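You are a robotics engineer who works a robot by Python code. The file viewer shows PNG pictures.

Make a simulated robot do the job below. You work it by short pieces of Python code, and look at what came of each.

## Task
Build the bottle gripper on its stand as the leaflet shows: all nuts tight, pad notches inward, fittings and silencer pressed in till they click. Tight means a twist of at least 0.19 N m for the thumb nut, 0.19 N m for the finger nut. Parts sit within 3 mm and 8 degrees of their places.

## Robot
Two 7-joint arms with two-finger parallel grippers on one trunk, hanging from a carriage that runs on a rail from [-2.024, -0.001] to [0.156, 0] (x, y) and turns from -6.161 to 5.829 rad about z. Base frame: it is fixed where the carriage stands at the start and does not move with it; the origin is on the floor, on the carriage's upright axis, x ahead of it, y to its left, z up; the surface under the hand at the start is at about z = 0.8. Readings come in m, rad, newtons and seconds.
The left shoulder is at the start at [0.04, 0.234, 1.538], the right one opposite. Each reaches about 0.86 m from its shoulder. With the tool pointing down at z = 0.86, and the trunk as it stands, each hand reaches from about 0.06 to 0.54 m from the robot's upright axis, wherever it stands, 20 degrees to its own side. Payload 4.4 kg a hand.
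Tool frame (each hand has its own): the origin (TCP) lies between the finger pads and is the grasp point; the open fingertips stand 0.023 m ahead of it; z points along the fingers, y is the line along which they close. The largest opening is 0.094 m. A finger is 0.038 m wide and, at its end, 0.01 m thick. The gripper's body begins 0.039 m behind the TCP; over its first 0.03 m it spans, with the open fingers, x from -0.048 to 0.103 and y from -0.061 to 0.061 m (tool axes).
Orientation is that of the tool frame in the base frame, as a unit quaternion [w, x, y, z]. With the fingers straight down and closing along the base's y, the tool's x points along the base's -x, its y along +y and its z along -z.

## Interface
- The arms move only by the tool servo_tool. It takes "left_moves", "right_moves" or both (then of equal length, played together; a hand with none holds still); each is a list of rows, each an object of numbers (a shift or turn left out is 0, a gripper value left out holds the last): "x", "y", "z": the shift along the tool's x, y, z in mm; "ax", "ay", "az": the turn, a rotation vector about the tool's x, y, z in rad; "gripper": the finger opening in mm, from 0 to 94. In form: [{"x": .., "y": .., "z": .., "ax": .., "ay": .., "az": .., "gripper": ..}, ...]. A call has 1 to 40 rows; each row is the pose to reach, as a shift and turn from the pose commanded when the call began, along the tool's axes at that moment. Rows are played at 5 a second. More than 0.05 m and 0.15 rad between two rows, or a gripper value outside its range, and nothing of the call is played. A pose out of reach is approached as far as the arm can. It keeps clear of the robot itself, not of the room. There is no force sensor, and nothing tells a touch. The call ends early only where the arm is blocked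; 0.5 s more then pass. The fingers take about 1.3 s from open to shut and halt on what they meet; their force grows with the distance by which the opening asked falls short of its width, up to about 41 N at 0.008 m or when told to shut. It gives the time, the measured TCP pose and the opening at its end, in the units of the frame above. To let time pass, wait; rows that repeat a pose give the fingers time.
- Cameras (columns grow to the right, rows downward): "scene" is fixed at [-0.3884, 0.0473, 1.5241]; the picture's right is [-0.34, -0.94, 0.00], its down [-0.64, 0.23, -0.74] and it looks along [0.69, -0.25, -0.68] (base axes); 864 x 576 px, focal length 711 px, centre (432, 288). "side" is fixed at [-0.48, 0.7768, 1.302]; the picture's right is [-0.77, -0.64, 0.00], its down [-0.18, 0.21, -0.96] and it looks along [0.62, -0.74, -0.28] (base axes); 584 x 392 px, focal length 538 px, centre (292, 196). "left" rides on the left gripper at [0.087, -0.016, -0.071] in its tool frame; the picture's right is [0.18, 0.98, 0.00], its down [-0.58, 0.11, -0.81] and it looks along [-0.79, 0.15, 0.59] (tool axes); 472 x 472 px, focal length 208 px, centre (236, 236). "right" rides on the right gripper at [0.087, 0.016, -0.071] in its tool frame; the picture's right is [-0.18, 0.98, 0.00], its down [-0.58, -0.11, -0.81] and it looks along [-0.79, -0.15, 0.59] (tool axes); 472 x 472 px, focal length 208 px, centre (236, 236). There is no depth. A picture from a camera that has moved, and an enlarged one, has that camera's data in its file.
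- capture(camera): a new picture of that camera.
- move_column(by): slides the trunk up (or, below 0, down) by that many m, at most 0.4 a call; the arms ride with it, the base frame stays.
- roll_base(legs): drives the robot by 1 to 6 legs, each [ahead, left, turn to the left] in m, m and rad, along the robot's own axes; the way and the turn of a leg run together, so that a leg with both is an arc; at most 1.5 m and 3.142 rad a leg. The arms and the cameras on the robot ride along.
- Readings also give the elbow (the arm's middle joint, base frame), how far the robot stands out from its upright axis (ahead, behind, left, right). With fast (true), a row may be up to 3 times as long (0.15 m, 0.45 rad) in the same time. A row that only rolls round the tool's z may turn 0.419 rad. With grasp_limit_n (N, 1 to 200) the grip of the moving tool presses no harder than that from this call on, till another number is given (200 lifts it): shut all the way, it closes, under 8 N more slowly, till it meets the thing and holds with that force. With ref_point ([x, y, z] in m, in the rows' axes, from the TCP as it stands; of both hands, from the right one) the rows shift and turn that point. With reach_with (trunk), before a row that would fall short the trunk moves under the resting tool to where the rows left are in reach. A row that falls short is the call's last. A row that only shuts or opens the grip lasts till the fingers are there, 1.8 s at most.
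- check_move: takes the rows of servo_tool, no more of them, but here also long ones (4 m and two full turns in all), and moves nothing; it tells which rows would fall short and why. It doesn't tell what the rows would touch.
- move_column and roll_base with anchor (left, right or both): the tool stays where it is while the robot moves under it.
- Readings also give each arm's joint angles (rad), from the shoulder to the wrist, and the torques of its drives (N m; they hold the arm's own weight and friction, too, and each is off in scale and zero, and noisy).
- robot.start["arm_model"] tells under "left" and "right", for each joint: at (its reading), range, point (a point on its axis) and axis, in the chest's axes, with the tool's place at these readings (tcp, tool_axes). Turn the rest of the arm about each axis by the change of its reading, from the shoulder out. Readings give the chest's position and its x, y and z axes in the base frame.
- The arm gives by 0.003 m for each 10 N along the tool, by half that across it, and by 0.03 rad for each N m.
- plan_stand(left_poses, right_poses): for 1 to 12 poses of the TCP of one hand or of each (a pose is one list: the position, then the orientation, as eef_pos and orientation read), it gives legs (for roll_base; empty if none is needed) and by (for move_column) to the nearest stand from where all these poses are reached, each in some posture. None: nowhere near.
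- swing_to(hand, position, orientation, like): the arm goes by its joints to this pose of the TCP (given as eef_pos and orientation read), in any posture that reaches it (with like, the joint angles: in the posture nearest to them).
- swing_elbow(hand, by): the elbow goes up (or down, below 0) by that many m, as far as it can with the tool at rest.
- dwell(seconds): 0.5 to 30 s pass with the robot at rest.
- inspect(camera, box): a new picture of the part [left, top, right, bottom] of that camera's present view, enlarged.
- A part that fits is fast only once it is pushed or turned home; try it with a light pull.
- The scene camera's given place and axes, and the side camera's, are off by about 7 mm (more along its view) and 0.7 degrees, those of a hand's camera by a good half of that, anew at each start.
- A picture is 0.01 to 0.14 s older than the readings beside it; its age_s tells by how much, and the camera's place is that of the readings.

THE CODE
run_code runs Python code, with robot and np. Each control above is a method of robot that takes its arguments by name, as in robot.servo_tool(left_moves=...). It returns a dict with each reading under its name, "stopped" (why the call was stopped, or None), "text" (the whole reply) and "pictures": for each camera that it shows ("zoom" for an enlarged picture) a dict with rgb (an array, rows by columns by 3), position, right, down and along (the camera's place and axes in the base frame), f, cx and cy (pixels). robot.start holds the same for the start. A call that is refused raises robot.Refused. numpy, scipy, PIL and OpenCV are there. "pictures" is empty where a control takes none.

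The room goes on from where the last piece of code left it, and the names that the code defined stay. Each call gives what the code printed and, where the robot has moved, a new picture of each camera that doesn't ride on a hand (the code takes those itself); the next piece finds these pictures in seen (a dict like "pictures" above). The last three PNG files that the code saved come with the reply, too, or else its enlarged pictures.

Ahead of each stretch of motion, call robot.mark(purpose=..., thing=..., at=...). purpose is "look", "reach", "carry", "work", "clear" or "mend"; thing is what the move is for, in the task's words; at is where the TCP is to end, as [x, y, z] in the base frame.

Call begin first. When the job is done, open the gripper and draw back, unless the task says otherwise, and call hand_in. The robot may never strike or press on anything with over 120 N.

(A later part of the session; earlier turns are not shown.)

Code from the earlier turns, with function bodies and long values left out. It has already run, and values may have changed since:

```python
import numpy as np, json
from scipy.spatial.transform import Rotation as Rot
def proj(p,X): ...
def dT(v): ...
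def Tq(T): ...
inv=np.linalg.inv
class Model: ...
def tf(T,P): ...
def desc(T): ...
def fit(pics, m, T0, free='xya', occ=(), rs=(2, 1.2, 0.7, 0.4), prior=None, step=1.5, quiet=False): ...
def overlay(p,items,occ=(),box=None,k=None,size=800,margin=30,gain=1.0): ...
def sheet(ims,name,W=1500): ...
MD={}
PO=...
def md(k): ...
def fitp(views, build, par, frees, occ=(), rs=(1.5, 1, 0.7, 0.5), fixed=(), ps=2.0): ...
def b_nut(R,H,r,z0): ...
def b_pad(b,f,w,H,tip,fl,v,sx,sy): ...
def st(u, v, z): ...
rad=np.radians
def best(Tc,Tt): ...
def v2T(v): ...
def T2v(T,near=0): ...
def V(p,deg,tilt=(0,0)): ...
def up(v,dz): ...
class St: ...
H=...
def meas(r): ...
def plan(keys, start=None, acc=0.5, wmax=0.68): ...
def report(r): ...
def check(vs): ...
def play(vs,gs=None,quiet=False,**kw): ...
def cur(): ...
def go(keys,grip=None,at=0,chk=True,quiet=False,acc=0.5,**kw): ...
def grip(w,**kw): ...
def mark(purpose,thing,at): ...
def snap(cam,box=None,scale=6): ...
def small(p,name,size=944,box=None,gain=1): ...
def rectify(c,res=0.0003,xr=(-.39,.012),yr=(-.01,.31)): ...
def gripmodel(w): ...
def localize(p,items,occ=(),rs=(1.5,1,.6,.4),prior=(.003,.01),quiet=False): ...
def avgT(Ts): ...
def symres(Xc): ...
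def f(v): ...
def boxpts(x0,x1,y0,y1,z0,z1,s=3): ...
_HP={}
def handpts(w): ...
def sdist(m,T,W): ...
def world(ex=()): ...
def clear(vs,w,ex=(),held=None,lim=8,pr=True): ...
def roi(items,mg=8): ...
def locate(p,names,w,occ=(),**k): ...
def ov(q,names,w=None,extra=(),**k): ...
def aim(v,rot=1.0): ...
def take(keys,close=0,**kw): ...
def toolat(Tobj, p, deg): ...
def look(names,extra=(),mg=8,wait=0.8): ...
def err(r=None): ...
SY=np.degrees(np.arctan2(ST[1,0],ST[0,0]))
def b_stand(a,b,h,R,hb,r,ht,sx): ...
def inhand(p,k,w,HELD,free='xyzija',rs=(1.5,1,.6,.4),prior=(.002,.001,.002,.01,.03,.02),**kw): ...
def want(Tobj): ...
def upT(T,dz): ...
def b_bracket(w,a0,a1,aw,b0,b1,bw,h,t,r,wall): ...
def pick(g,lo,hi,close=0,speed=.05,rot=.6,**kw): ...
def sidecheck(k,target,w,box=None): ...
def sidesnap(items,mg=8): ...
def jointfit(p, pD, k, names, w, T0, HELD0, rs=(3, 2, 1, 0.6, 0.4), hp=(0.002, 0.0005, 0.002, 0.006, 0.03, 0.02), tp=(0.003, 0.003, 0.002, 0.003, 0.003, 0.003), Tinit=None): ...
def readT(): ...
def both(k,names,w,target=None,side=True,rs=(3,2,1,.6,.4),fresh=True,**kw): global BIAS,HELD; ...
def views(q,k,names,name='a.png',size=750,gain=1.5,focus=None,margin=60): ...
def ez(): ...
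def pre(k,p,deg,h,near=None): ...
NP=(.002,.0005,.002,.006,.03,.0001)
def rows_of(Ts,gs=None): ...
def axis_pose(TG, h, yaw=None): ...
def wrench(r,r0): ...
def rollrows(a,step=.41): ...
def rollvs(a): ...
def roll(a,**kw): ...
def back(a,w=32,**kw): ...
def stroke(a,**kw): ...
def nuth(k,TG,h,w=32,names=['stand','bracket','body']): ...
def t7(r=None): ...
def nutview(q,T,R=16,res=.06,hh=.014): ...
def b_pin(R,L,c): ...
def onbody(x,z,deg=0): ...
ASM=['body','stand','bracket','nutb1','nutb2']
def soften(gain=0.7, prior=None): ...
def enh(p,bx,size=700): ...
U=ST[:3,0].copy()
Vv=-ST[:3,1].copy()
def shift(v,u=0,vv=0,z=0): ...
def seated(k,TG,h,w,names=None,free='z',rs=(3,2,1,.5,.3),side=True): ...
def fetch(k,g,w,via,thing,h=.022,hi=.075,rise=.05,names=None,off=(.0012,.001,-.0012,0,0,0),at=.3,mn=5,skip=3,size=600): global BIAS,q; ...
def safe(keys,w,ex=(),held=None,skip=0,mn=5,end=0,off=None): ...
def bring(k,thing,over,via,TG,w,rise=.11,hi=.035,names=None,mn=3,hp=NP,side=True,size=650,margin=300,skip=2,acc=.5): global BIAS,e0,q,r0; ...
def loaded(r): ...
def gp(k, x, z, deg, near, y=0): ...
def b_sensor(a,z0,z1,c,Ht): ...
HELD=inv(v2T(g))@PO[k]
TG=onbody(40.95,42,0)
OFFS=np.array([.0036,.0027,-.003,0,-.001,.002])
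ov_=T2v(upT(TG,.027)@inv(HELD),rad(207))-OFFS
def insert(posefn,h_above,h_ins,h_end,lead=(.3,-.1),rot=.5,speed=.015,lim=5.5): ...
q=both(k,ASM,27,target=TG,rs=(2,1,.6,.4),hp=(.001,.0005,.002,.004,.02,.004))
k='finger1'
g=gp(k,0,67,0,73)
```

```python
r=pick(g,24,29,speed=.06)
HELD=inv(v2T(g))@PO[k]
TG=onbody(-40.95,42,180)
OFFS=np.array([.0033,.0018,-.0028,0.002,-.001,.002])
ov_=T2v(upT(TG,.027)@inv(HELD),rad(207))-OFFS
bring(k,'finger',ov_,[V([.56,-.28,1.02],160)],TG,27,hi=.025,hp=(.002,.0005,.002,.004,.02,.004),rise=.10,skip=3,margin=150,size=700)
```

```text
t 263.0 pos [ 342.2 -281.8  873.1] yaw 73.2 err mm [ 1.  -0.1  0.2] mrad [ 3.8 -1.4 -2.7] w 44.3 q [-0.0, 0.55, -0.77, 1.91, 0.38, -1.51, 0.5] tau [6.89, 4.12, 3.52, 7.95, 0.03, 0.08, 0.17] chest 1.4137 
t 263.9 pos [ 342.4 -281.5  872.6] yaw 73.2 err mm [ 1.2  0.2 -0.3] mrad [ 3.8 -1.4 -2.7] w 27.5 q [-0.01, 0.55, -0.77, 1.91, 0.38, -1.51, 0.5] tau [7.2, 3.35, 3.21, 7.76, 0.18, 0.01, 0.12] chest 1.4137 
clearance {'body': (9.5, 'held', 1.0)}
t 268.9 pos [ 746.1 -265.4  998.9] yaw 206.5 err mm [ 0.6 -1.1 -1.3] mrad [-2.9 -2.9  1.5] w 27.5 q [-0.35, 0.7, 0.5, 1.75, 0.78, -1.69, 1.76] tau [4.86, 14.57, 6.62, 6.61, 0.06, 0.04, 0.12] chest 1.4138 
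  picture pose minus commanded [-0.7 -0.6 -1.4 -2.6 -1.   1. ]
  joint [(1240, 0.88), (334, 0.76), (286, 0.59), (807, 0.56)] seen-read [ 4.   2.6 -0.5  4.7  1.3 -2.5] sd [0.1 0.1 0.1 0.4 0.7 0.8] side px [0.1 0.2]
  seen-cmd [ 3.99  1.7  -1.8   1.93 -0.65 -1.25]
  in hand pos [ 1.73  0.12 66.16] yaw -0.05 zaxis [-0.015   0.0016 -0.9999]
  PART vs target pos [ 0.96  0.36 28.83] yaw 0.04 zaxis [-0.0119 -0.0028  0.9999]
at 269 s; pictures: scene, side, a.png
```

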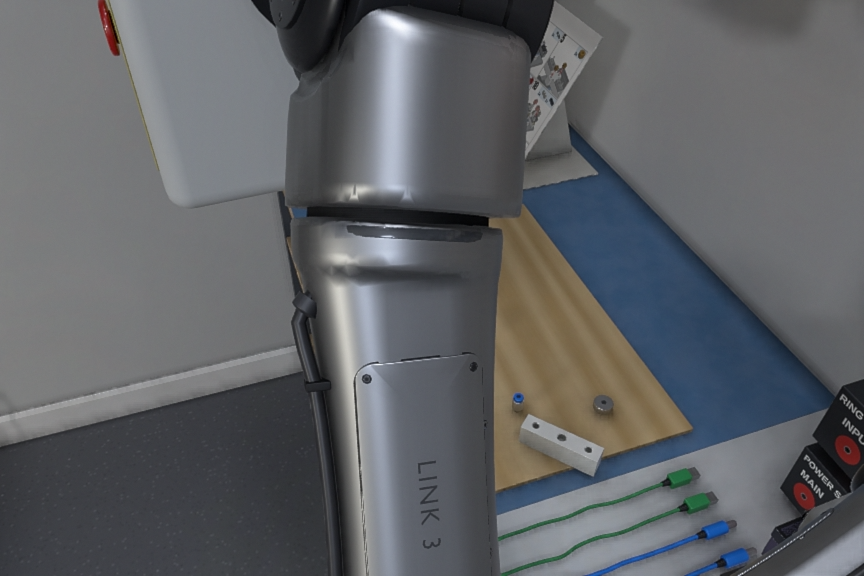

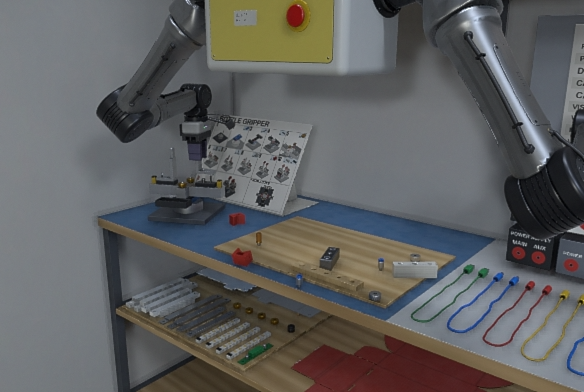

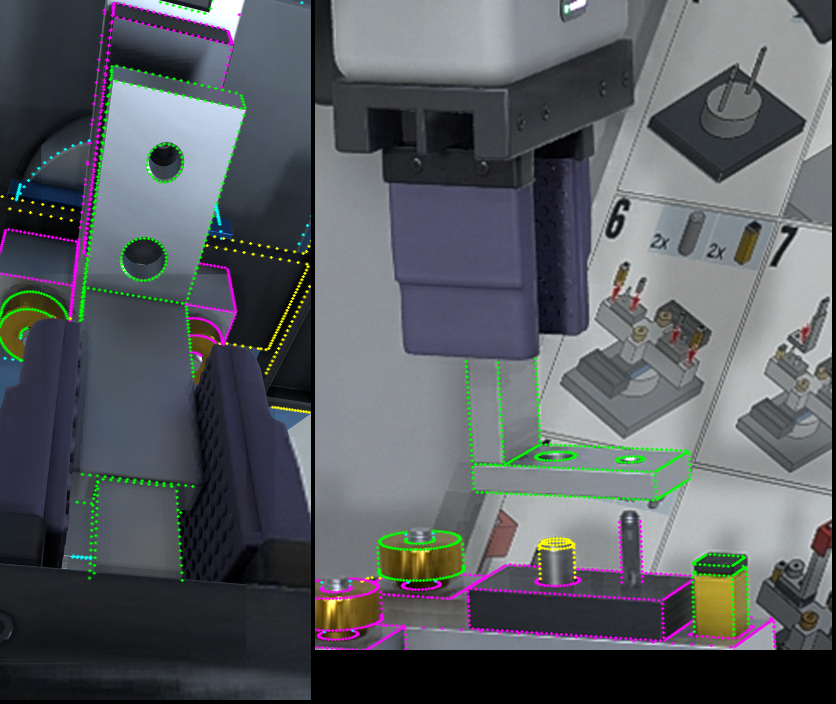

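```python
def untilt(f=.5):
    # take only part of the fitted in-hand tilt
    R=HELD[:3,:3];z=R[:,2];ax=np.cross(z,[0,0,-1.]);HELD[:3,:3]=Rot.from_rotvec(ax*(1-f)).as_matrix()@R
soften(.7);untilt(.5)
r=insert(lambda h:want(upT(TG,h)),.0235,[.017,.007],-.0015)
q=both(k,ASM,27,target=TG,rs=(2,1,.6,.4),hp=(.001,.0005,.002,.004,.02,.004))
views(q,k,ASM,focus=k,margin=150,size=650,gain=1.5)
```

```text
F [0.1 0.1 0.2] dz -1.0
    F [0.3 0.3 0.4] dz 0.1
t 272.1 pos [ 746.2 -264.2  970.6] yaw 206.5 err mm [ 0.1 -0.5  0.4] mrad [-3.1 -4.   4.2] w 27.5 q [-0.33, 0.68, 0.46, 1.69, 0.74, -1.63, 1.73] tau [4.23, 13.28, 5.04, 5.08, -0.01, 0.36, 0.11] chest 1.4140 
    F [-1.1  2.4  7. ] dz 1.7
  picture pose minus commanded [-0.6  0.5  1.2 -2.4 -4.8  5.1]
  joint [(1165, 0.95), (315, 0.86), (264, 0.48), (809, 0.58)] seen-read [ 3.5  1.9 -1.4  3.7  2.4 -1.8] sd [0.1 0.1 0.1 0.4 0.6 0.6] side px [0. 0.]
  seen-cmd [ 3.3   1.84 -0.67  0.97 -2.02  2.94]
  in hand pos [ 1.77  0.06 66.12] yaw -0.02 zaxis [-0.0148  0.0022 -0.9999]
  PART vs target pos [ 0.7  -0.4  -0.02] yaw -0.02 zaxis [-0.0108 -0.0014  0.9999]
at 272 s; pictures: scene, side, a.png
```

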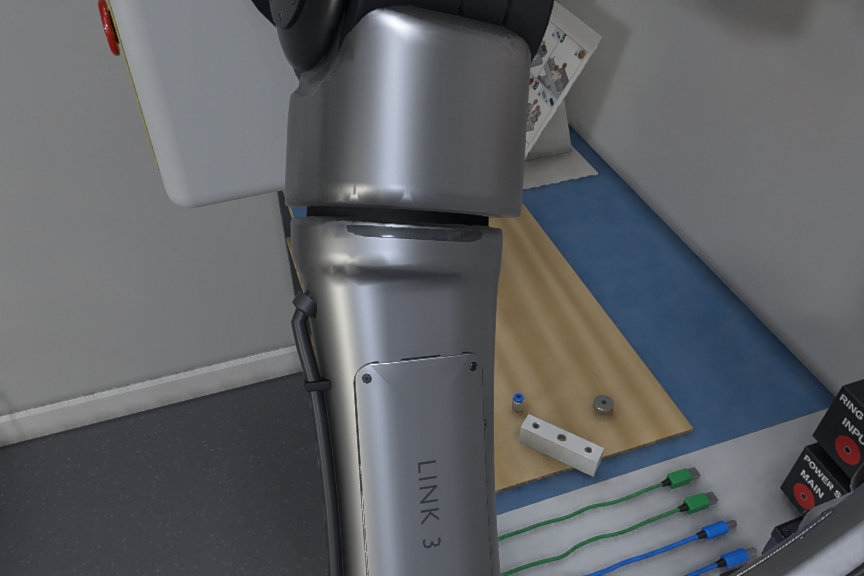

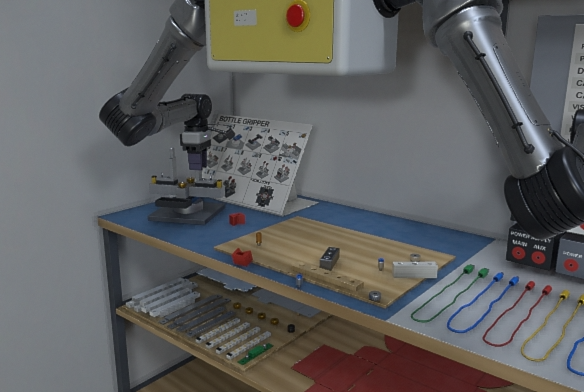

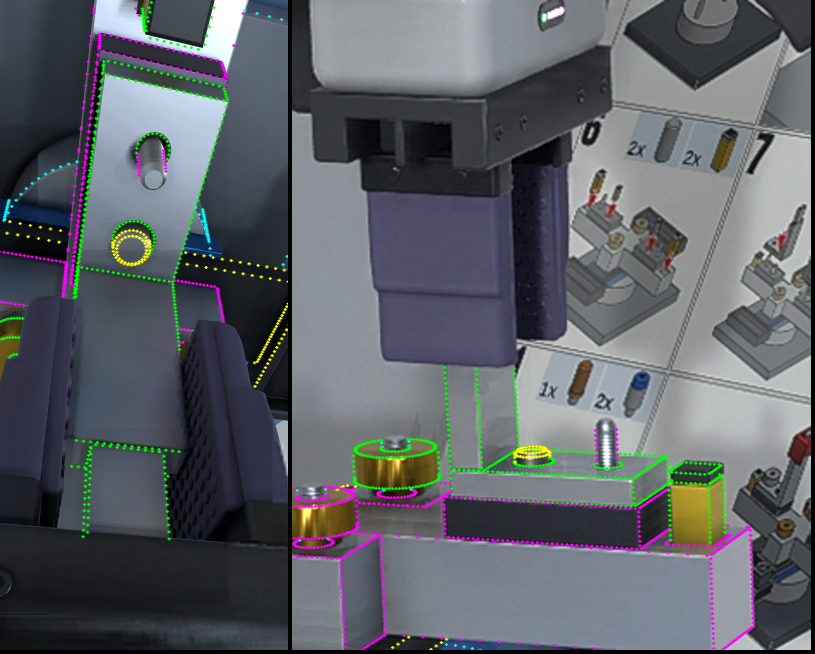

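```python
PO[k]=TG.copy();ASM.append(k)
def b_hand(x0,x1,y,z0,z1):
    return Model().box(x0,x1,-y,y,z1,z0)
hb=Model().box(-50,105,-55,55,-110,25)
pD=sidesnap([(hb,H.seen)],4)
m,(T,),P_rail=fitp([([pD],H.seen)],b_hand,dict(x0=-25,x1=25,y=45,z0=-38,z1=-56),[''],rs=(2,1.2,.8))
grey=Model().box(-28,28,-47,47,-92,-56);backb=Model().box(-48,-28,-25,25,-95,-57);camb=Model().box(68,106,-36,3,-102,-58)
sheet([overlay(pD,[(m,H.seen),(grey,H.seen),(backb,H.seen),(camb,H.seen)],box=pD['box'],size=1100,gain=1.6)],'a.png')
```

```text
{'x0': -26.0, 'x1': 26.13, 'y': 46.94, 'z0': -37.64, 'z1': -58.42} med 0.50 inl 0.96
    pos [ 749.4  -261.83  969.54] yaw -153.28 zaxis [ 0.0033  0.0024 -1.    ]
at 272 s; pictures: a.png
```

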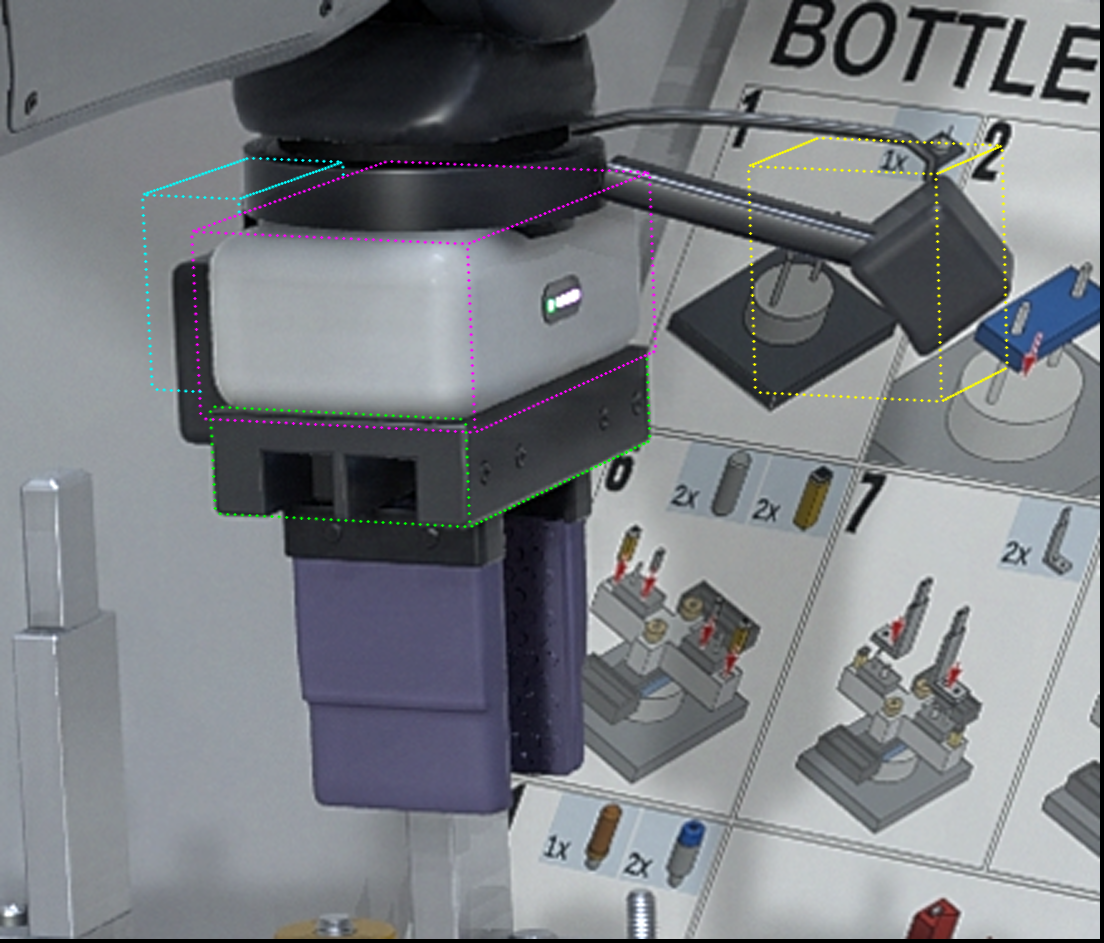

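```python
def handpts(w):
    w=round(w,1)
    if w not in _HP:
        d={'finger':np.concatenate([boxpts(-19,19,s*w/2,s*(w/2+10.5),3,25,2) for s in(1,-1)]+[boxpts(-19.5,19.5,s*w/2,s*(w/2+14),-38,3,2.5) for s in(1,-1)]+[boxpts(-15,15,s*w/2,s*(w/2+15),-52,-39) for s in(1,-1)]),
         'rail':boxpts(-26.2,26.2,-47,47,-58,-37.6,2.5),'body':boxpts(-27.5,27.5,-47.5,47.5,-92,-58,3),'back':boxpts(-48,-28,-24,24,-88,-45,4),
         'cam':np.concatenate([boxpts(68,106,-36,3,-104,-63,5),boxpts(30,70,-25,0,-108,-82,6)]),'wrist':boxpts(-48,48,-48,48,-210,-92,12)}
        _HP[w]=(np.concatenate(list(d.values()))*1e-3,np.concatenate([[k]*len(v) for k,v in d.items()]))
    return _HP[w]
_HP.clear()
def nutpose(TG,h,yaw,x=.014,z=.030):
    v=V(TG[:3,3]+[0,0,h+z],yaw);v[:2]-=x*np.array([np.cos(v[3]),np.sin(v[3])]);return v
for sgn,y0 in((-1,SY-90),(1,SY+90)):
    TGn=onbody(sgn*79.23,50.3)
    for th in(45,50,55): print(sgn,th,end=' ');clear([nutpose(TGn,.0015,y0+a) for a in np.linspace(-th,th,21)],31,lim=8)
mark('clear','finger',up(cur(),.06))
r=grip(44)
k='nuts1';YW=65
g=gp(k,14,30,YW,YW)
fetch(k,g,40,[V([.5,-.3,1.02],150)],'finger nut',names=[k],rise=.06,size=500,at=.4,skip=2)
```

```text
-1 45 clearance {'finger1': (4.1, 'body', 0.0), 'pin2': (6.3, 'finger', 0.0), 'sensor1': (5.6, 'finger', 0.0)}
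-1 50 clearance {'finger1': (2.2, 'body', 0.0), 'pin2': (4.8, 'finger', 0.0), 'sensor1': (5.6, 'finger', 0.0)}
-1 55 clearance {'finger1': (0.1, 'body', 0.0), 'pin2': (4.0, 'finger', 1.0), 'sensor1': (5.6, 'finger', 0.0)}
1 45 clearance {'finger2': (4.1, 'body', 0.0), 'pin1': (6.3, 'finger', 0.0), 'sensor2': (5.6, 'finger', 0.0)}
1 50 clearance {'finger2': (2.2, 'body', 0.0), 'pin1': (4.8, 'finger', 0.0), 'sensor2': (5.6, 'finger', 0.0)}
1 55 clearance {'finger2': (0.1, 'body', 0.0), 'pin1': (4.0, 'finger', 1.0), 'sensor2': (5.6, 'finger', 0.0)}
t 273.1 pos [ 746.4 -263.   968. ] yaw 206.5 err mm [ 0.3  0.7 -2.2] mrad [-3.1 -4.   4.2] w 44.3 q [-0.33, 0.68, 0.46, 1.69, 0.74, -1.62, 1.73] tau [3.89, 14.09, 6.45, 6.86, 0.14, 0.04, 0.13] chest 1.4138 
clearance {'finger1': (6.1, 'finger', 0.03)}
clearance {'nuts1': (7.5, 'finger', 1.0), 'board': (5.0, 'finger', 1.0)}
t 278.4 pos [  57.1 -353.8  857.5] yaw 64.9 err mm [-1.1  1.5  0.1] mrad [-1.2 -2.8  0.6] w 40.4 q [0.42, -0.06, -1.19, 1.25, 0.36, -1.48, 0.66] tau [12.42, -8.89, 3.34, 8.02, 0.05, 0.03, 0.19] chest 1.4134 
  picture pose minus commanded [-0.4 -0.3  0.5  0.5 -4.3  0.7]
  joint [(148, 0.62)] seen-read [ 0.3 -0.3 -1.4 -0.   0.8 -0.2] sd [0.1 0.3 0.4 3.  2.9 2.9] side px [0. 0.]
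  seen-cmd [-0.47  0.29 -1.13 -0.31 -2.74  0.5 ]
  in tool pos [15.49  1.17 52.03] yaw 64.98 zaxis [-0.0027  0.0007 -1.    ]
at 278 s; pictures: scene, side, a.png
```

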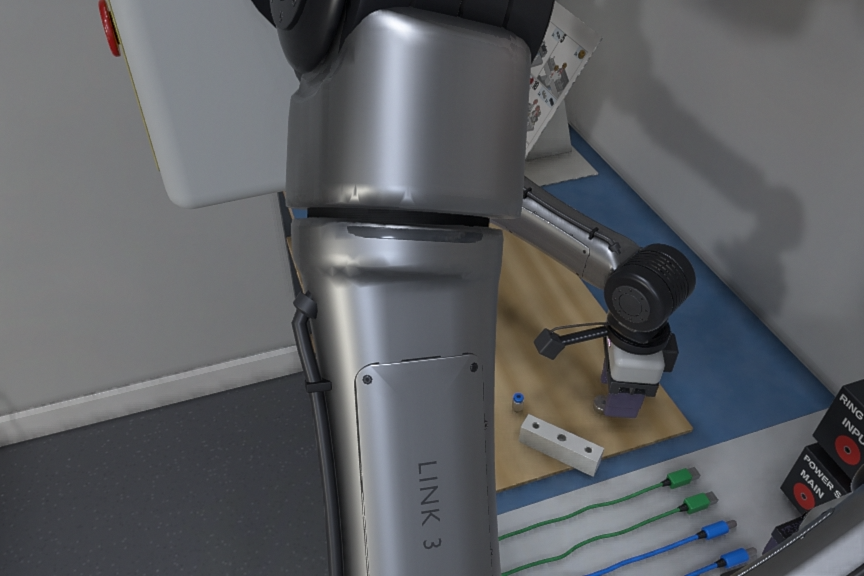

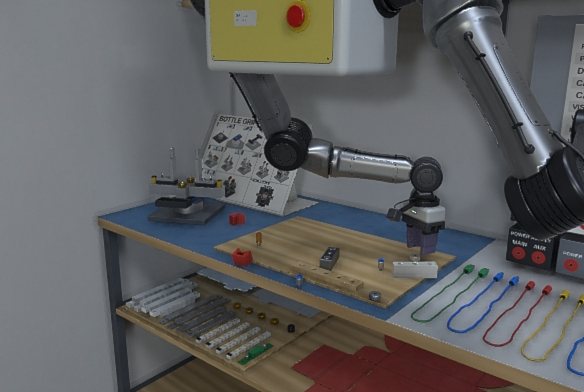

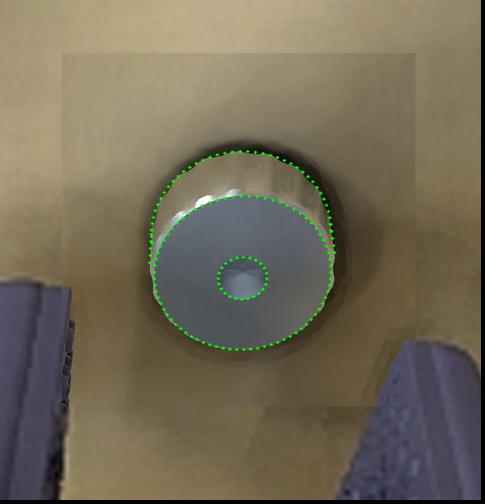

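```python
g=gp(k,13.6,30,YW,YW)
r=pick(g,21,27,speed=.04)
HELD=np.eye(4);HELD[:3,:3]=np.diag([1,-1,-1]);HELD[:3,3]=[.0136,0,.030]
TG=onbody(-79.23,50.3);Y0=SY-90
OFFS=np.array([.0028,.0012,-.0022,0.002,-.001,.002])
bring(k,'finger nut',axis_pose(TG,.0195,Y0+30)-OFFS,[V([.42,-.33,.975],58)],TG,25,hi=.022,rise=.10,margin=250,size=700)
```

```text
t 279.5 pos [  59.2 -354.4  834.6] yaw 65.1 err mm [-0.3  0.1 -0.8] mrad [ 1.5 -3.9  0.8] w 40.4 q [0.41, -0.08, -1.19, 1.18, 0.36, -1.41, 0.64] tau [12.53, -9.47, 2.95, 8.04, 0.09, -0.03, 0.14] chest 1.4133 
t 280.2 pos [  59.5 -355.   835.7] yaw 65.1 err mm [-0.  -0.5  0.3] mrad [ 1.5 -3.9  0.8] w 22.2 q [0.41, -0.08, -1.19, 1.17, 0.36, -1.41, 0.64] tau [12.85, -9.56, 3.03, 7.96, 0.13, 0.05, 0.14] chest 1.4133 
clearance {'finger1': (10.1, 'rail', 0.98)}
t 284.8 pos [ 703.5 -293.   962.3] yaw 56.4 err mm [-0.9 -0.7 -1.1] mrad [-3.3 -7.2  0.9] w 22.1 q [0.04, 1.42, -0.77, 1.73, 1.24, -0.89, -0.27] tau [7.32, 18.35, 6.85, 2.57, 0.04, 0.07, 0.18] chest 1.4135 
  picture pose minus commanded [ 1.2  0.3 -0.3 -1.4 -7.6  0.9]
  joint [(1182, 1.21), (114, 0.58), (53, 0.4), (725, 0.55)] seen-read [ 3.8  0.4 -0.6  6.7  3.1  6.3] sd [0.  0.1 0.1 0.5 0.6 0.3] side px [ 0.5 -0.1]
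  seen-cmd [ 4.02  0.19 -1.34  4.35 -4.29  7.21]
  in hand pos [14.76  0.09 29.72] yaw -0.00 zaxis [ 0.0037  0.0006 -1.    ]
  PART vs target pos [ 1.48 -0.94 20.55] yaw 30.03 zaxis [0.0097 0.0019 1.    ]
at 285 s; pictures: scene, side, a.png
```

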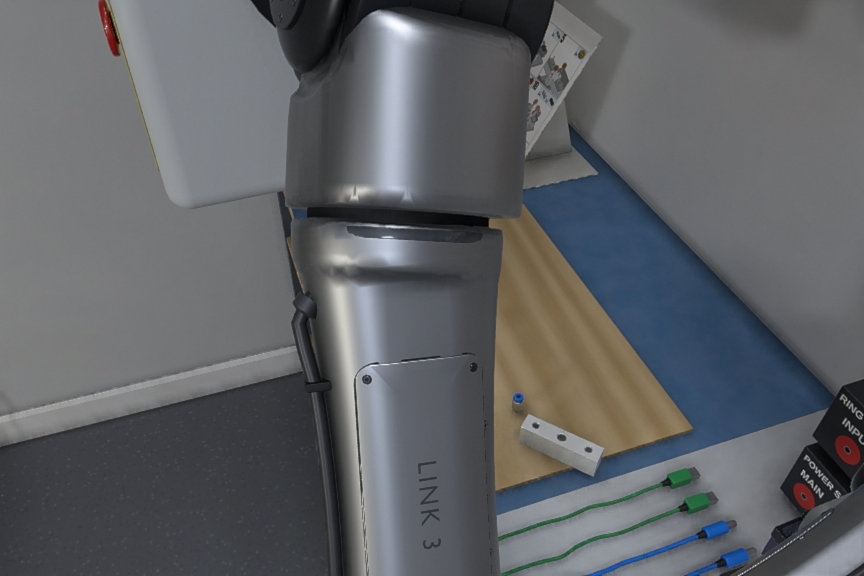

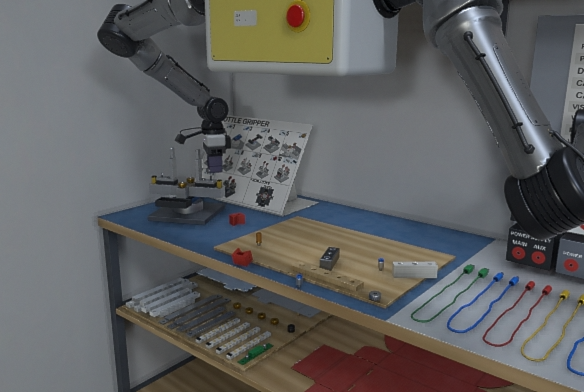

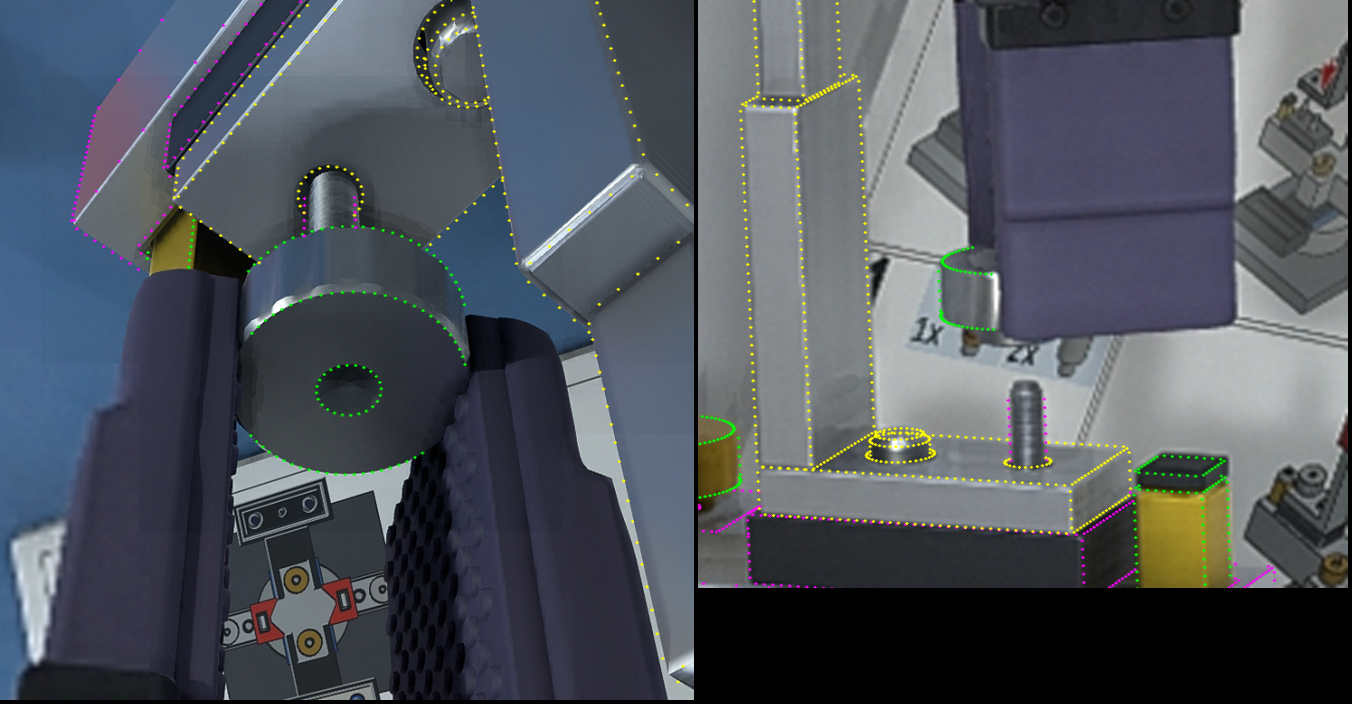

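```python
FIX=['body','stand','bracket','nutb1','nutb2']
q=both(k,FIX,25,target=TG,rs=(1.2,.8,.5,.3),hp=NP,fresh=False)
oc=[(gripmodel(25),H.seen),(md(k),PO[k])]+[(md(j),PO[j]) for j in FIX]
T=fit([q,H.pD],MD['finger'],PO['finger1'],'xya',occ=oc,rs=(1,.6,.4));print(desc(inv(PO['finger1'])@T));PO['finger1']=T
stud=Model().cylinder(0,0,2.9,0,12,top=False,bottom=False)
T=fit([q,H.pD],stud,TG,'xy',occ=oc[:2],rs=(1,.6,.4),step=.7);print('stud',desc(inv(TG)@T))
soften(.7);HELD[:3,:3]=np.diag([1,-1,-1])
r=insert(lambda h:axis_pose(TG,h),.0155,[.009],.0015)
q=both(k,FIX+['finger1'],25,target=TG,rs=(2,1,.6,.4),hp=(.002,.0005,.002,.006,.1,.0001))
views(q,k,FIX+['finger1'],focus=k,margin=200,size=600)
```

```text
joint [(688, 1.04), (114, 0.6), (52, 0.61), (186, 0.44)] seen-read [ 3.3  0.6 -0.8  7.4  3.   1.8] sd [0.1 0.1 0.1 0.6 1.  0.9] side px [-0.1 -0.2]
  seen-cmd [ 3.47  0.36 -1.49  5.13 -4.46  2.72]
  in hand pos [14.8   0.07 29.68] yaw -0.00 zaxis [ 0.0031  0.0011 -1.    ]
  PART vs target pos [ 1.21 -0.57 20.48] yaw 30.08 zaxis [0.0054 0.0034 1.    ]
  fit n [448, 473] med px 0.68 inl 0.78 d [ 0.53 -0.39  0.    0.    0.   -7.76]
pos [ 0.53 -0.39  0.  ] yaw -0.44 zaxis [0. 0. 1.]
  fit n [21, 34] med px 0.44 inl 1.00 d [ 0.11 -0.06  0.    0.    0.    0.  ]
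stud pos [ 0.11 -0.06  0.  ] yaw 0.00 zaxis [0. 0. 1.]
    F [-0.1  0.2 -0.2] dz -0.7
t 286.5 pos [ 703.  -292.5  944.4] yaw 56.4 err mm [-0.  -0.  -0.2] mrad [ 0.9 -7.9  0.2] w 22.1 q [0.04, 1.38, -0.78, 1.7, 1.21, -0.89, -0.28] tau [6.44, 16.13, 5.31, 1.12, -0.2, 0.16, 0.13] chest 1.4136 
    F [-1.8  2.3  8.9] dz 0.5
  picture pose minus commanded [-0.1 -0.1  0.8  1.4 -8.6  1.6]
  joint [(1057, 1.11), (114, 0.55), (51, 0.52), (613, 0.41)] seen-read [ 3.5  0.4 -0.1  7.1  1.6  1.5] sd [0.  0.1 0.1 0.5 0.6 0.3] side px [ 0.1 -0.1]
  seen-cmd [ 3.48  0.33  0.16  8.27 -6.65  2.43]
  in hand pos [14.83  0.08 29.72] yaw 0.00 zaxis [-0.0005  0.001  -1.    ]
  PART vs target pos [-0.1  -0.22  3.26] yaw 30.02 zaxis [0.0034 0.0028 1.    ]
at 287 s; pictures: scene, side, a.png
```

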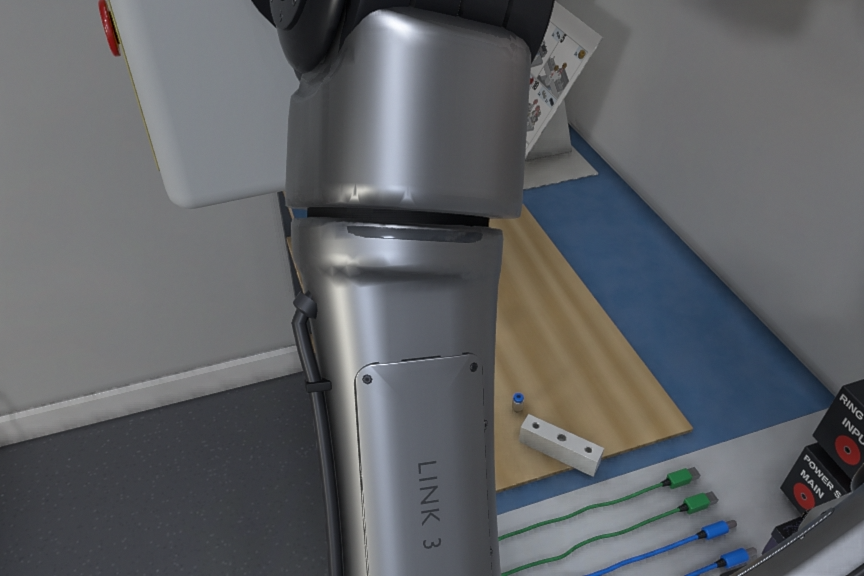

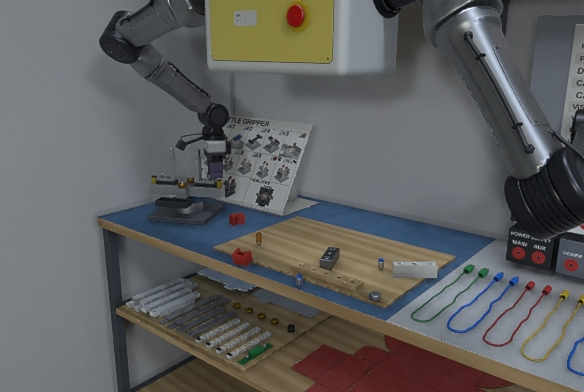

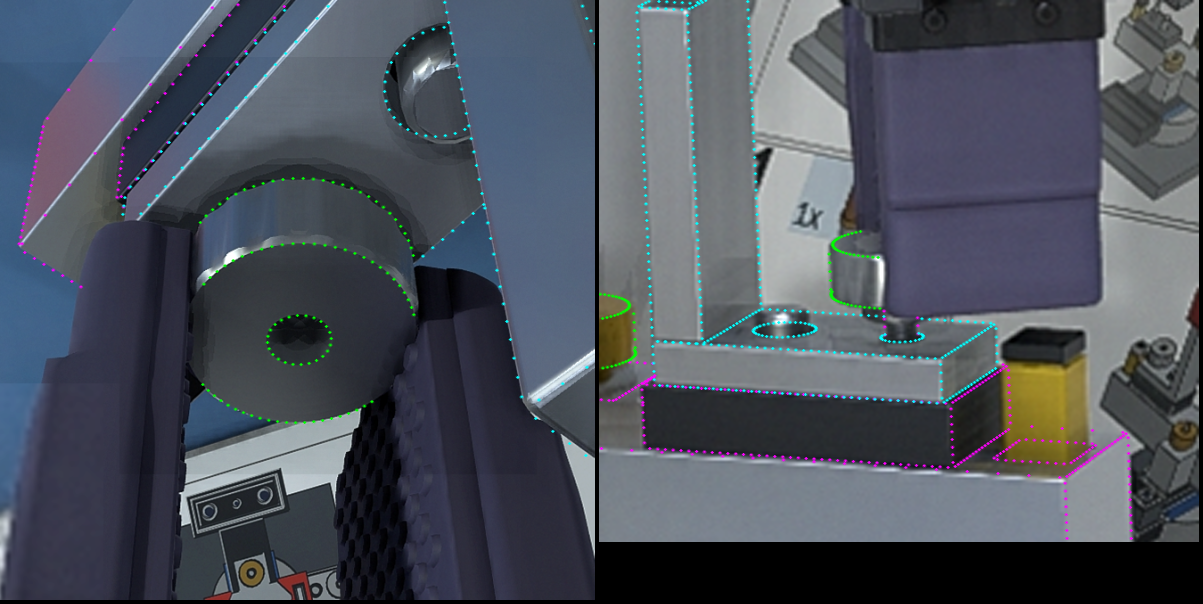

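```python
class Rt: pass
RT=Rt()
def rt_init(x,Y0):
    RT.T0=H.cmd.copy();RT.y0=H.yaw;RT.x=x;RT.Y0=rad(Y0);RT.turn=0
def rt_pose(th):
    b=RT.Y0+th-RT.y0
    return T2v(RT.T0@dT([RT.x,0,0,0,0,0])@dT([0,0,0,0,0,-b])@dT([-RT.x,0,0,0,0,0]),RT.Y0+th)
def rt_rows(th,step):
    a0=H.yaw-RT.Y0;d=th-a0;n=max(1,int(np.ceil(abs(d)/step+(.9 if abs(d)>2*step else 0))));w=np.ones(n)
    if n>2:w[0]=w[-1]=.55
    return [rt_pose(a0+c) for c in np.cumsum(w)/w.sum()*d]
def swing(th,g=None,step=.147,**kw):
    vs=rt_rows(th,step);a0=H.yaw
    if step>.15: kw['fast']=True
    r=play(vs,**kw) if g is None else play([cur()]+vs,[g]+[None]*len(vs),**kw)
    if H.yaw<a0 and g in(None,0): RT.turn+=a0-H.yaw
    return r
TH=rad(46)
rt_init(HELD[0,3],Y0)
mark('work','finger nut',cur())
r=swing(-TH)
q=both(k,FIX+['finger1'],25,target=TG,rs=(2,1,.6,.4),hp=(.002,.0005,.002,.006,.1,.0001));clear([T2v(H.seen,H.yaw)]*2,31,ex=[k])
a1=ov(q,[k,'finger1'],size=600,gain=1.5)
r=swing(TH,31,grasp_limit_n=34)
q,h=nuth(k,TG,.003,31,FIX+['finger1']);clear([T2v(H.seen,H.yaw)]*2,31,ex=[k])
sheet([a1,ov(q,[k,'finger1'],size=600,gain=1.5)],'a.png')
```

```text
t 288.9 pos [ 697.4 -276.1  945.8] yaw -19.3 err mm [ 0.2 -0.9  1.2] mrad [-0.  -6.3 -2. ] w 21.8 q [0.07, 1.42, -0.87, 1.74, 1.19, -0.83, -1.55] tau [5.98, 17.63, 5.13, 1.42, -0.19, 0.06, 0.12] chest 1.4135 
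  picture pose minus commanded [ 0.9 -1.1  1.  -3.9 -7.7 -1.5]
  joint [(1054, 0.88), (114, 0.47), (51, 0.25), (566, 0.47)] seen-read [ 2.9  1.8 -1.   1.1  3.4  2.7] sd [0.  0.  0.1 0.5 0.3 0.5] side px [ 0.1 -0. ]
  seen-cmd [ 3.4   0.8   0.11 -0.83 -3.64  0.97]
  in hand pos [14.54  0.12 29.91] yaw -0.00 zaxis [ 0.0111  0.0009 -0.9999]
  PART vs target pos [-0.15  0.38  3.12] yaw -46.15 zaxis [ 0.0077 -0.0068  0.9999]
clearance {'finger1': (3.9, 'body', 1.0), 'pin2': (6.9, 'finger', 0.0), 'sensor1': (7.2, 'finger', 1.0)}
t 292.4 pos [ 707.  -293.5  944.1] yaw 73.0 err mm [ 0.2  0.8 -0.5] mrad [ 6.   2.3 -0.8] w 31.0 q [0.03, 1.36, -0.74, 1.67, 1.22, -0.91, -0.02] tau [7.31, 17.91, 7.06, 2.41, 0.05, -0.01, 0.13] chest 1.4134 
  picture pose minus commanded [ 0.5  0.3 -1.   5.7  0.8 -1.4]
  joint [(1050, 1.18)] seen-read [ 3.5  0.4 -1.2 -2.7  0.2  2.7] sd [0.  0.  0.1 0.4 0.6 0.3] side px [0. 0.]
  seen-cmd [ 3.87  0.93 -1.97  3.09  1.78  1.61]
  nut height 3.34  in tool [14.1 -0.2 27.6]
clearance {'finger1': (3.4, 'body', 1.0), 'pin2': (6.2, 'finger', 0.0), 'sensor1': (5.0, 'finger', 0.0)}
at 292 s; pictures: scene, side, a.png
```

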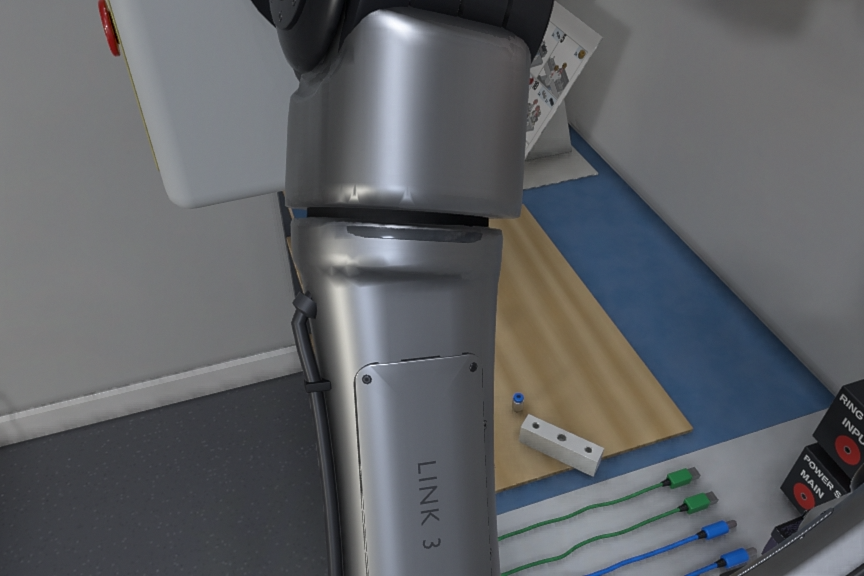

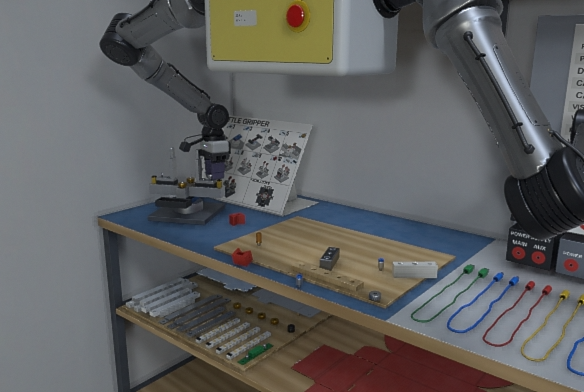

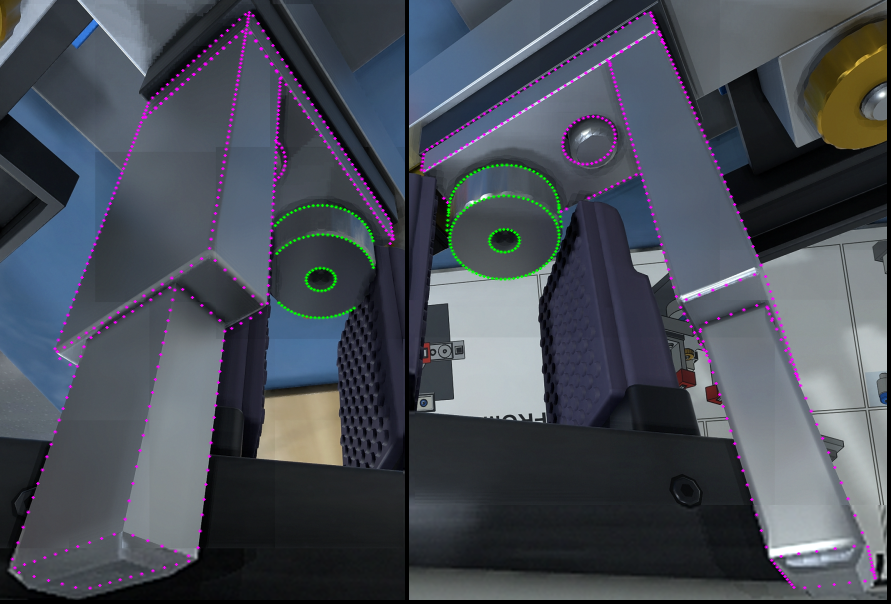

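```python
def ratchet(n,step=.22):
    for i in range(n):
        r=swing(-TH,0,step,quiet=True);tw=.13-t7();print('turned %.2f twist %.2f w %.1f err'%(RT.turn,tw,r['left_gripper_width']*1e3),np.round(err()*1e3,1))
        if tw>.15 or r['left_gripper_width']<.019: return False
        r=swing(TH,31,step,quiet=True)
    return True
ratchet(4)
q,h=nuth(k,TG,.0022,31,FIX+['finger1']);clear([T2v(H.seen,H.yaw)]*2,31,ex=[k])
views(q,None,[k,'finger1'],focus=k,margin=150,size=450)
```

```text
turned 2.93 twist 0.00 w 22.4 err [ 0.5 -1.2 -2.3 -2.  -1.   5.2]
turned 4.53 twist 0.03 w 22.2 err [ 1.9 -1.5 -2.2 -0.  -1.4  3.2]
turned 6.14 twist 0.03 w 22.3 err [-0.4 -1.9 -0.9 -2.  -1.   5.2]
turned 7.74 twist 0.06 w 22.1 err [ 1.8 -0.6 -2.4 -4.  -1.7  1.3]
  picture pose minus commanded [ 0.4 -0.6 -1.4  0.9 -2.7  3.2]
  joint [(1028, 1.14)] seen-read [ 3.4  1.2 -1.2  5.2  1.5  2. ] sd [0.  0.  0.1 0.4 0.6 0.3] side px [0. 0.]
  seen-cmd [ 3.32  0.43 -2.72  6.44 -1.34  5.06]
  nut height 2.33  in tool [14.9  0.3 27.8]
clearance {'finger1': (3.8, 'body', 1.0), 'pin2': (6.9, 'finger', 1.0), 'sensor1': (4.4, 'finger', 1.0)}
at 315 s; pictures: scene, side, a.png
```

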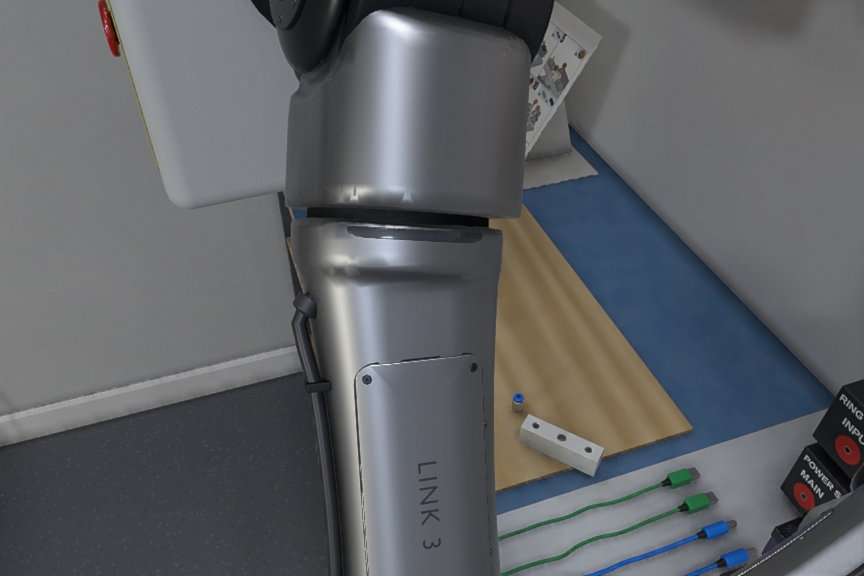

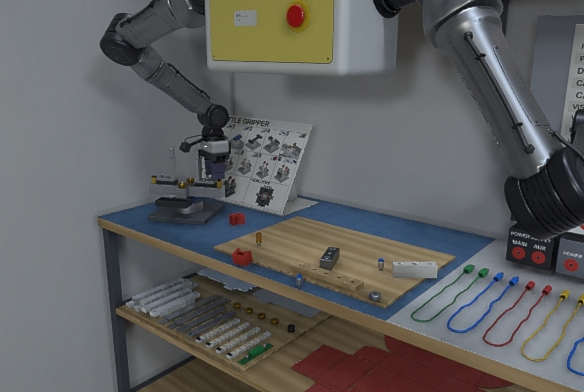

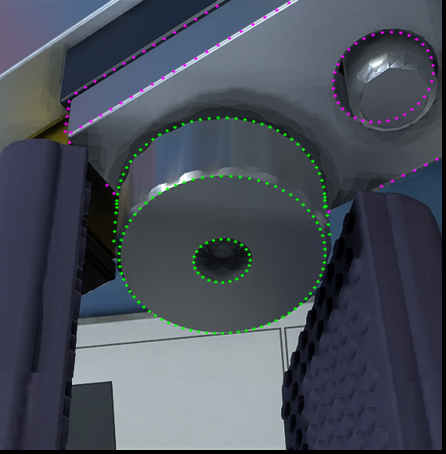

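```python
ok=ratchet(7)
q,h=nuth(k,TG,.0005,31 if ok else 24,FIX+['finger1'])
pD=sidesnap([(md(k),PO[k])],10)
sheet([ov(q,[k,'finger1'],size=450,gain=1.5,box=np.r_[proj(q,tf(PO[k],[0,0,.008]))-300,proj(q,tf(PO[k],[0,0,.008]))+300]),overlay(pD,[(md(k),PO[k]),(MD['finger'],PO['finger1'])],occ=[(gripmodel(31),H.seen)],box=pD['box'],size=600,gain=1.5)],'a.png')
```

```text
turned 9.35 twist 0.01 w 22.2 err [-0.3 -0.4 -2.1 -2.  -1.4  3.2]
turned 10.95 twist -0.05 w 22.1 err [-0.7 -1.1 -2.9  1.9 -3.3  3.6]
turned 12.56 twist 0.02 w 22.3 err [ 1.2 -0.9 -1.5 -6.3 -1.4  3.2]
turned 14.17 twist 0.04 w 22.1 err [-0.3 -1.7 -0.8 -0.  -3.   5.5]
turned 15.77 twist 0.04 w 22.4 err [ 1.5 -0.7 -0.9 -0.  -1.7  1.3]
turned 17.38 twist 0.01 w 22.1 err [ 0.5 -1.2 -1.9 -4.3  0.9  4.9]
turned 18.98 twist 0.04 w 22.3 err [-1.1 -0.1 -1.7  1.9  0.6  2.9]
  picture pose minus commanded [-0.1 -0.6 -0.4  5.  -5.8  3.3]
  joint [(1024, 1.11)] seen-read [ 3.1  0.8 -1.   1.7  2.7  2.4] sd [0.  0.  0.1 0.4 0.7 0.3] side px [0. 0.]
  seen-cmd [ 3.27  0.59 -2.51  8.59 -3.81  5.1 ]
  nut height 0.51  in tool [14.8  0.4 29.8]
at 356 s; pictures: scene, side, a.png
```

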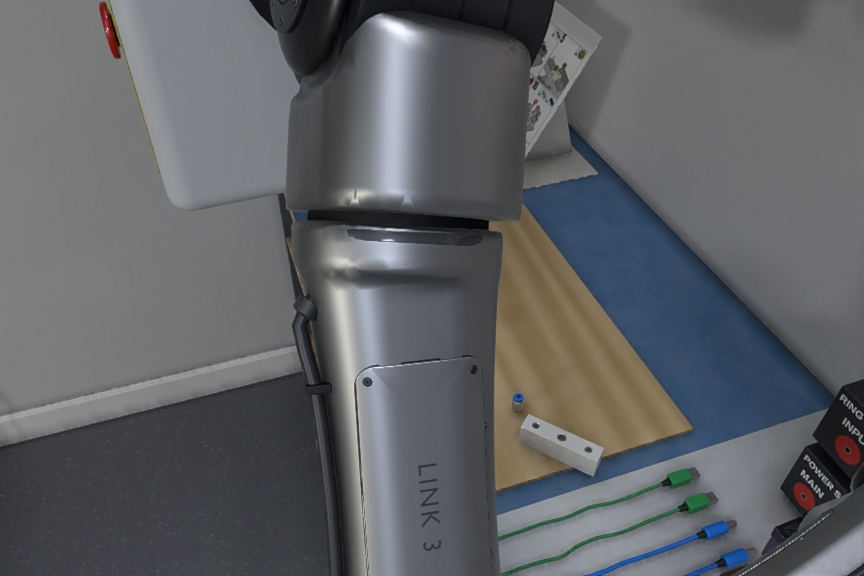

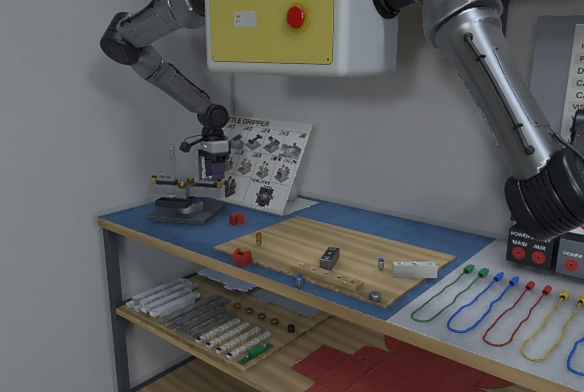

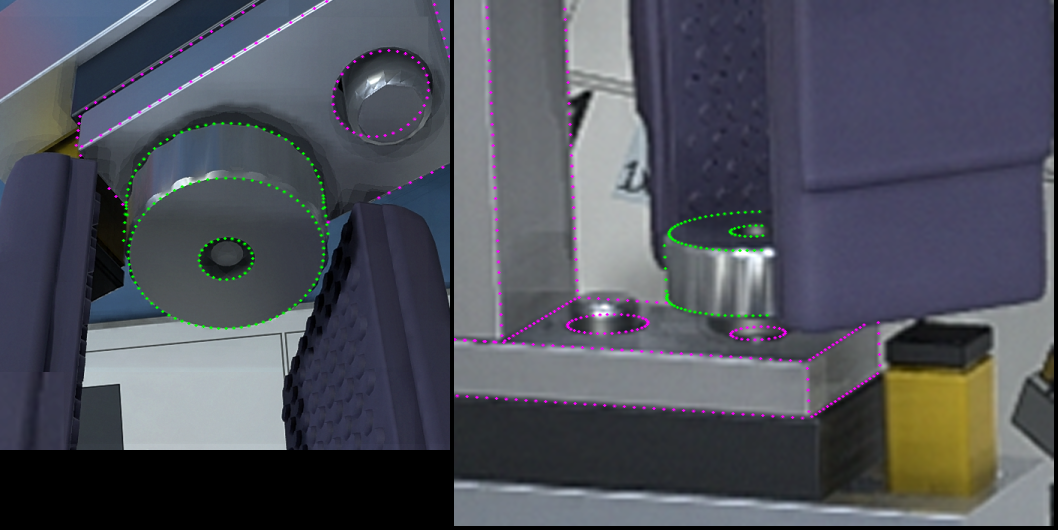

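```python
def finish(maxstrokes=5,seg=.54,goal=.35):
    for s in range(maxstrokes):
        first=True
        while H.yaw-RT.Y0>-TH+.02:
            tw=0 if first else .13-t7()
            step=seg if tw<.11 else (.16 if tw<.25 else .10)
            r=swing(max(-TH,H.yaw-RT.Y0-step),0 if first else None,.147 if step<.2 else .22,quiet=True);first=False
            tw=.13-t7();print('turned %.2f twist %.2f w %.1f err'%(RT.turn,tw,r['left_gripper_width']*1e3),np.round(err()*1e3,1))
            if tw>goal: return True
        r=swing(TH,31,.22,quiet=True)
    return False
ok=ratchet(1) and finish()
print(ok)
q,h=nuth(k,TG,0,24,FIX+['finger1'])
views(q,None,[k,'finger1'],focus=k,margin=150,size=450)
```

```text
turned 20.59 twist 0.06 w 22.4 err [ 0.6  0.  -1.9 -2.  -1.   5.2]
turned 21.13 twist -0.05 w 21.9 err [ 0.   0.2 -1.4 -2.5 -5.   4.3]
turned 21.67 twist -0.01 w 21.9 err [-0.6 -0.6 -1.6 -6.  -6.1  4.9]
turned 22.19 twist 0.02 w 21.9 err [ 1.1 -0.9 -2.1 -2.  -3.3  3.6]
turned 22.73 twist -0.02 w 22.1 err [-0.2 -0.4 -1.6 -2.5 -6.2  1.7]
turned 23.27 twist -0.02 w 22.1 err [-0.9 -0.9 -2.2 -6.  -6.1  4.9]
turned 23.80 twist 0.04 w 22.1 err [-0.4 -1.7 -1.  -0.  -4.6  7.8]
turned 24.34 twist -0.05 w 22.1 err [-0.2 -1.4  0.5  2.  -5.   4.3]
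turned 24.88 twist -0.03 w 22.1 err [-0.7 -1.9 -0.8 -4.  -6.1  4.9]
turned 25.41 twist -0.06 w 22.1 err [-1.3  0.4 -0.1 -2.  -5.   5.9]
turned 25.95 twist 0.28 w 22.0 err [-0.2 -0.6 -1.7  6.4 -2.9 -1.3]
turned 26.05 twist 0.32 w 22.0 err [ 1.   0.2 -1.1 12.8 -4.9 -1.9]
turned 26.15 twist 0.41 w 22.0 err [ 0.1 -0.4 -1.9 14.6 -7.  -2.3]
True
  picture pose minus commanded [ 0.7 -0.7 -1.2 13.2 -6.8 -2. ]
  joint [(834, 1.4)] seen-read [ 3.   1.1 -1.5  4.9  2.3  2.2] sd [0.  0.  0.1 0.4 0.5 0.4] side px [0. 0.]
  seen-cmd [ 3.35  0.57 -3.03 18.85 -4.61  0.1 ]
  nut height -1.00  in tool [14.8  0.3 30.8]
at 387 s; pictures: scene, side, a.png
```

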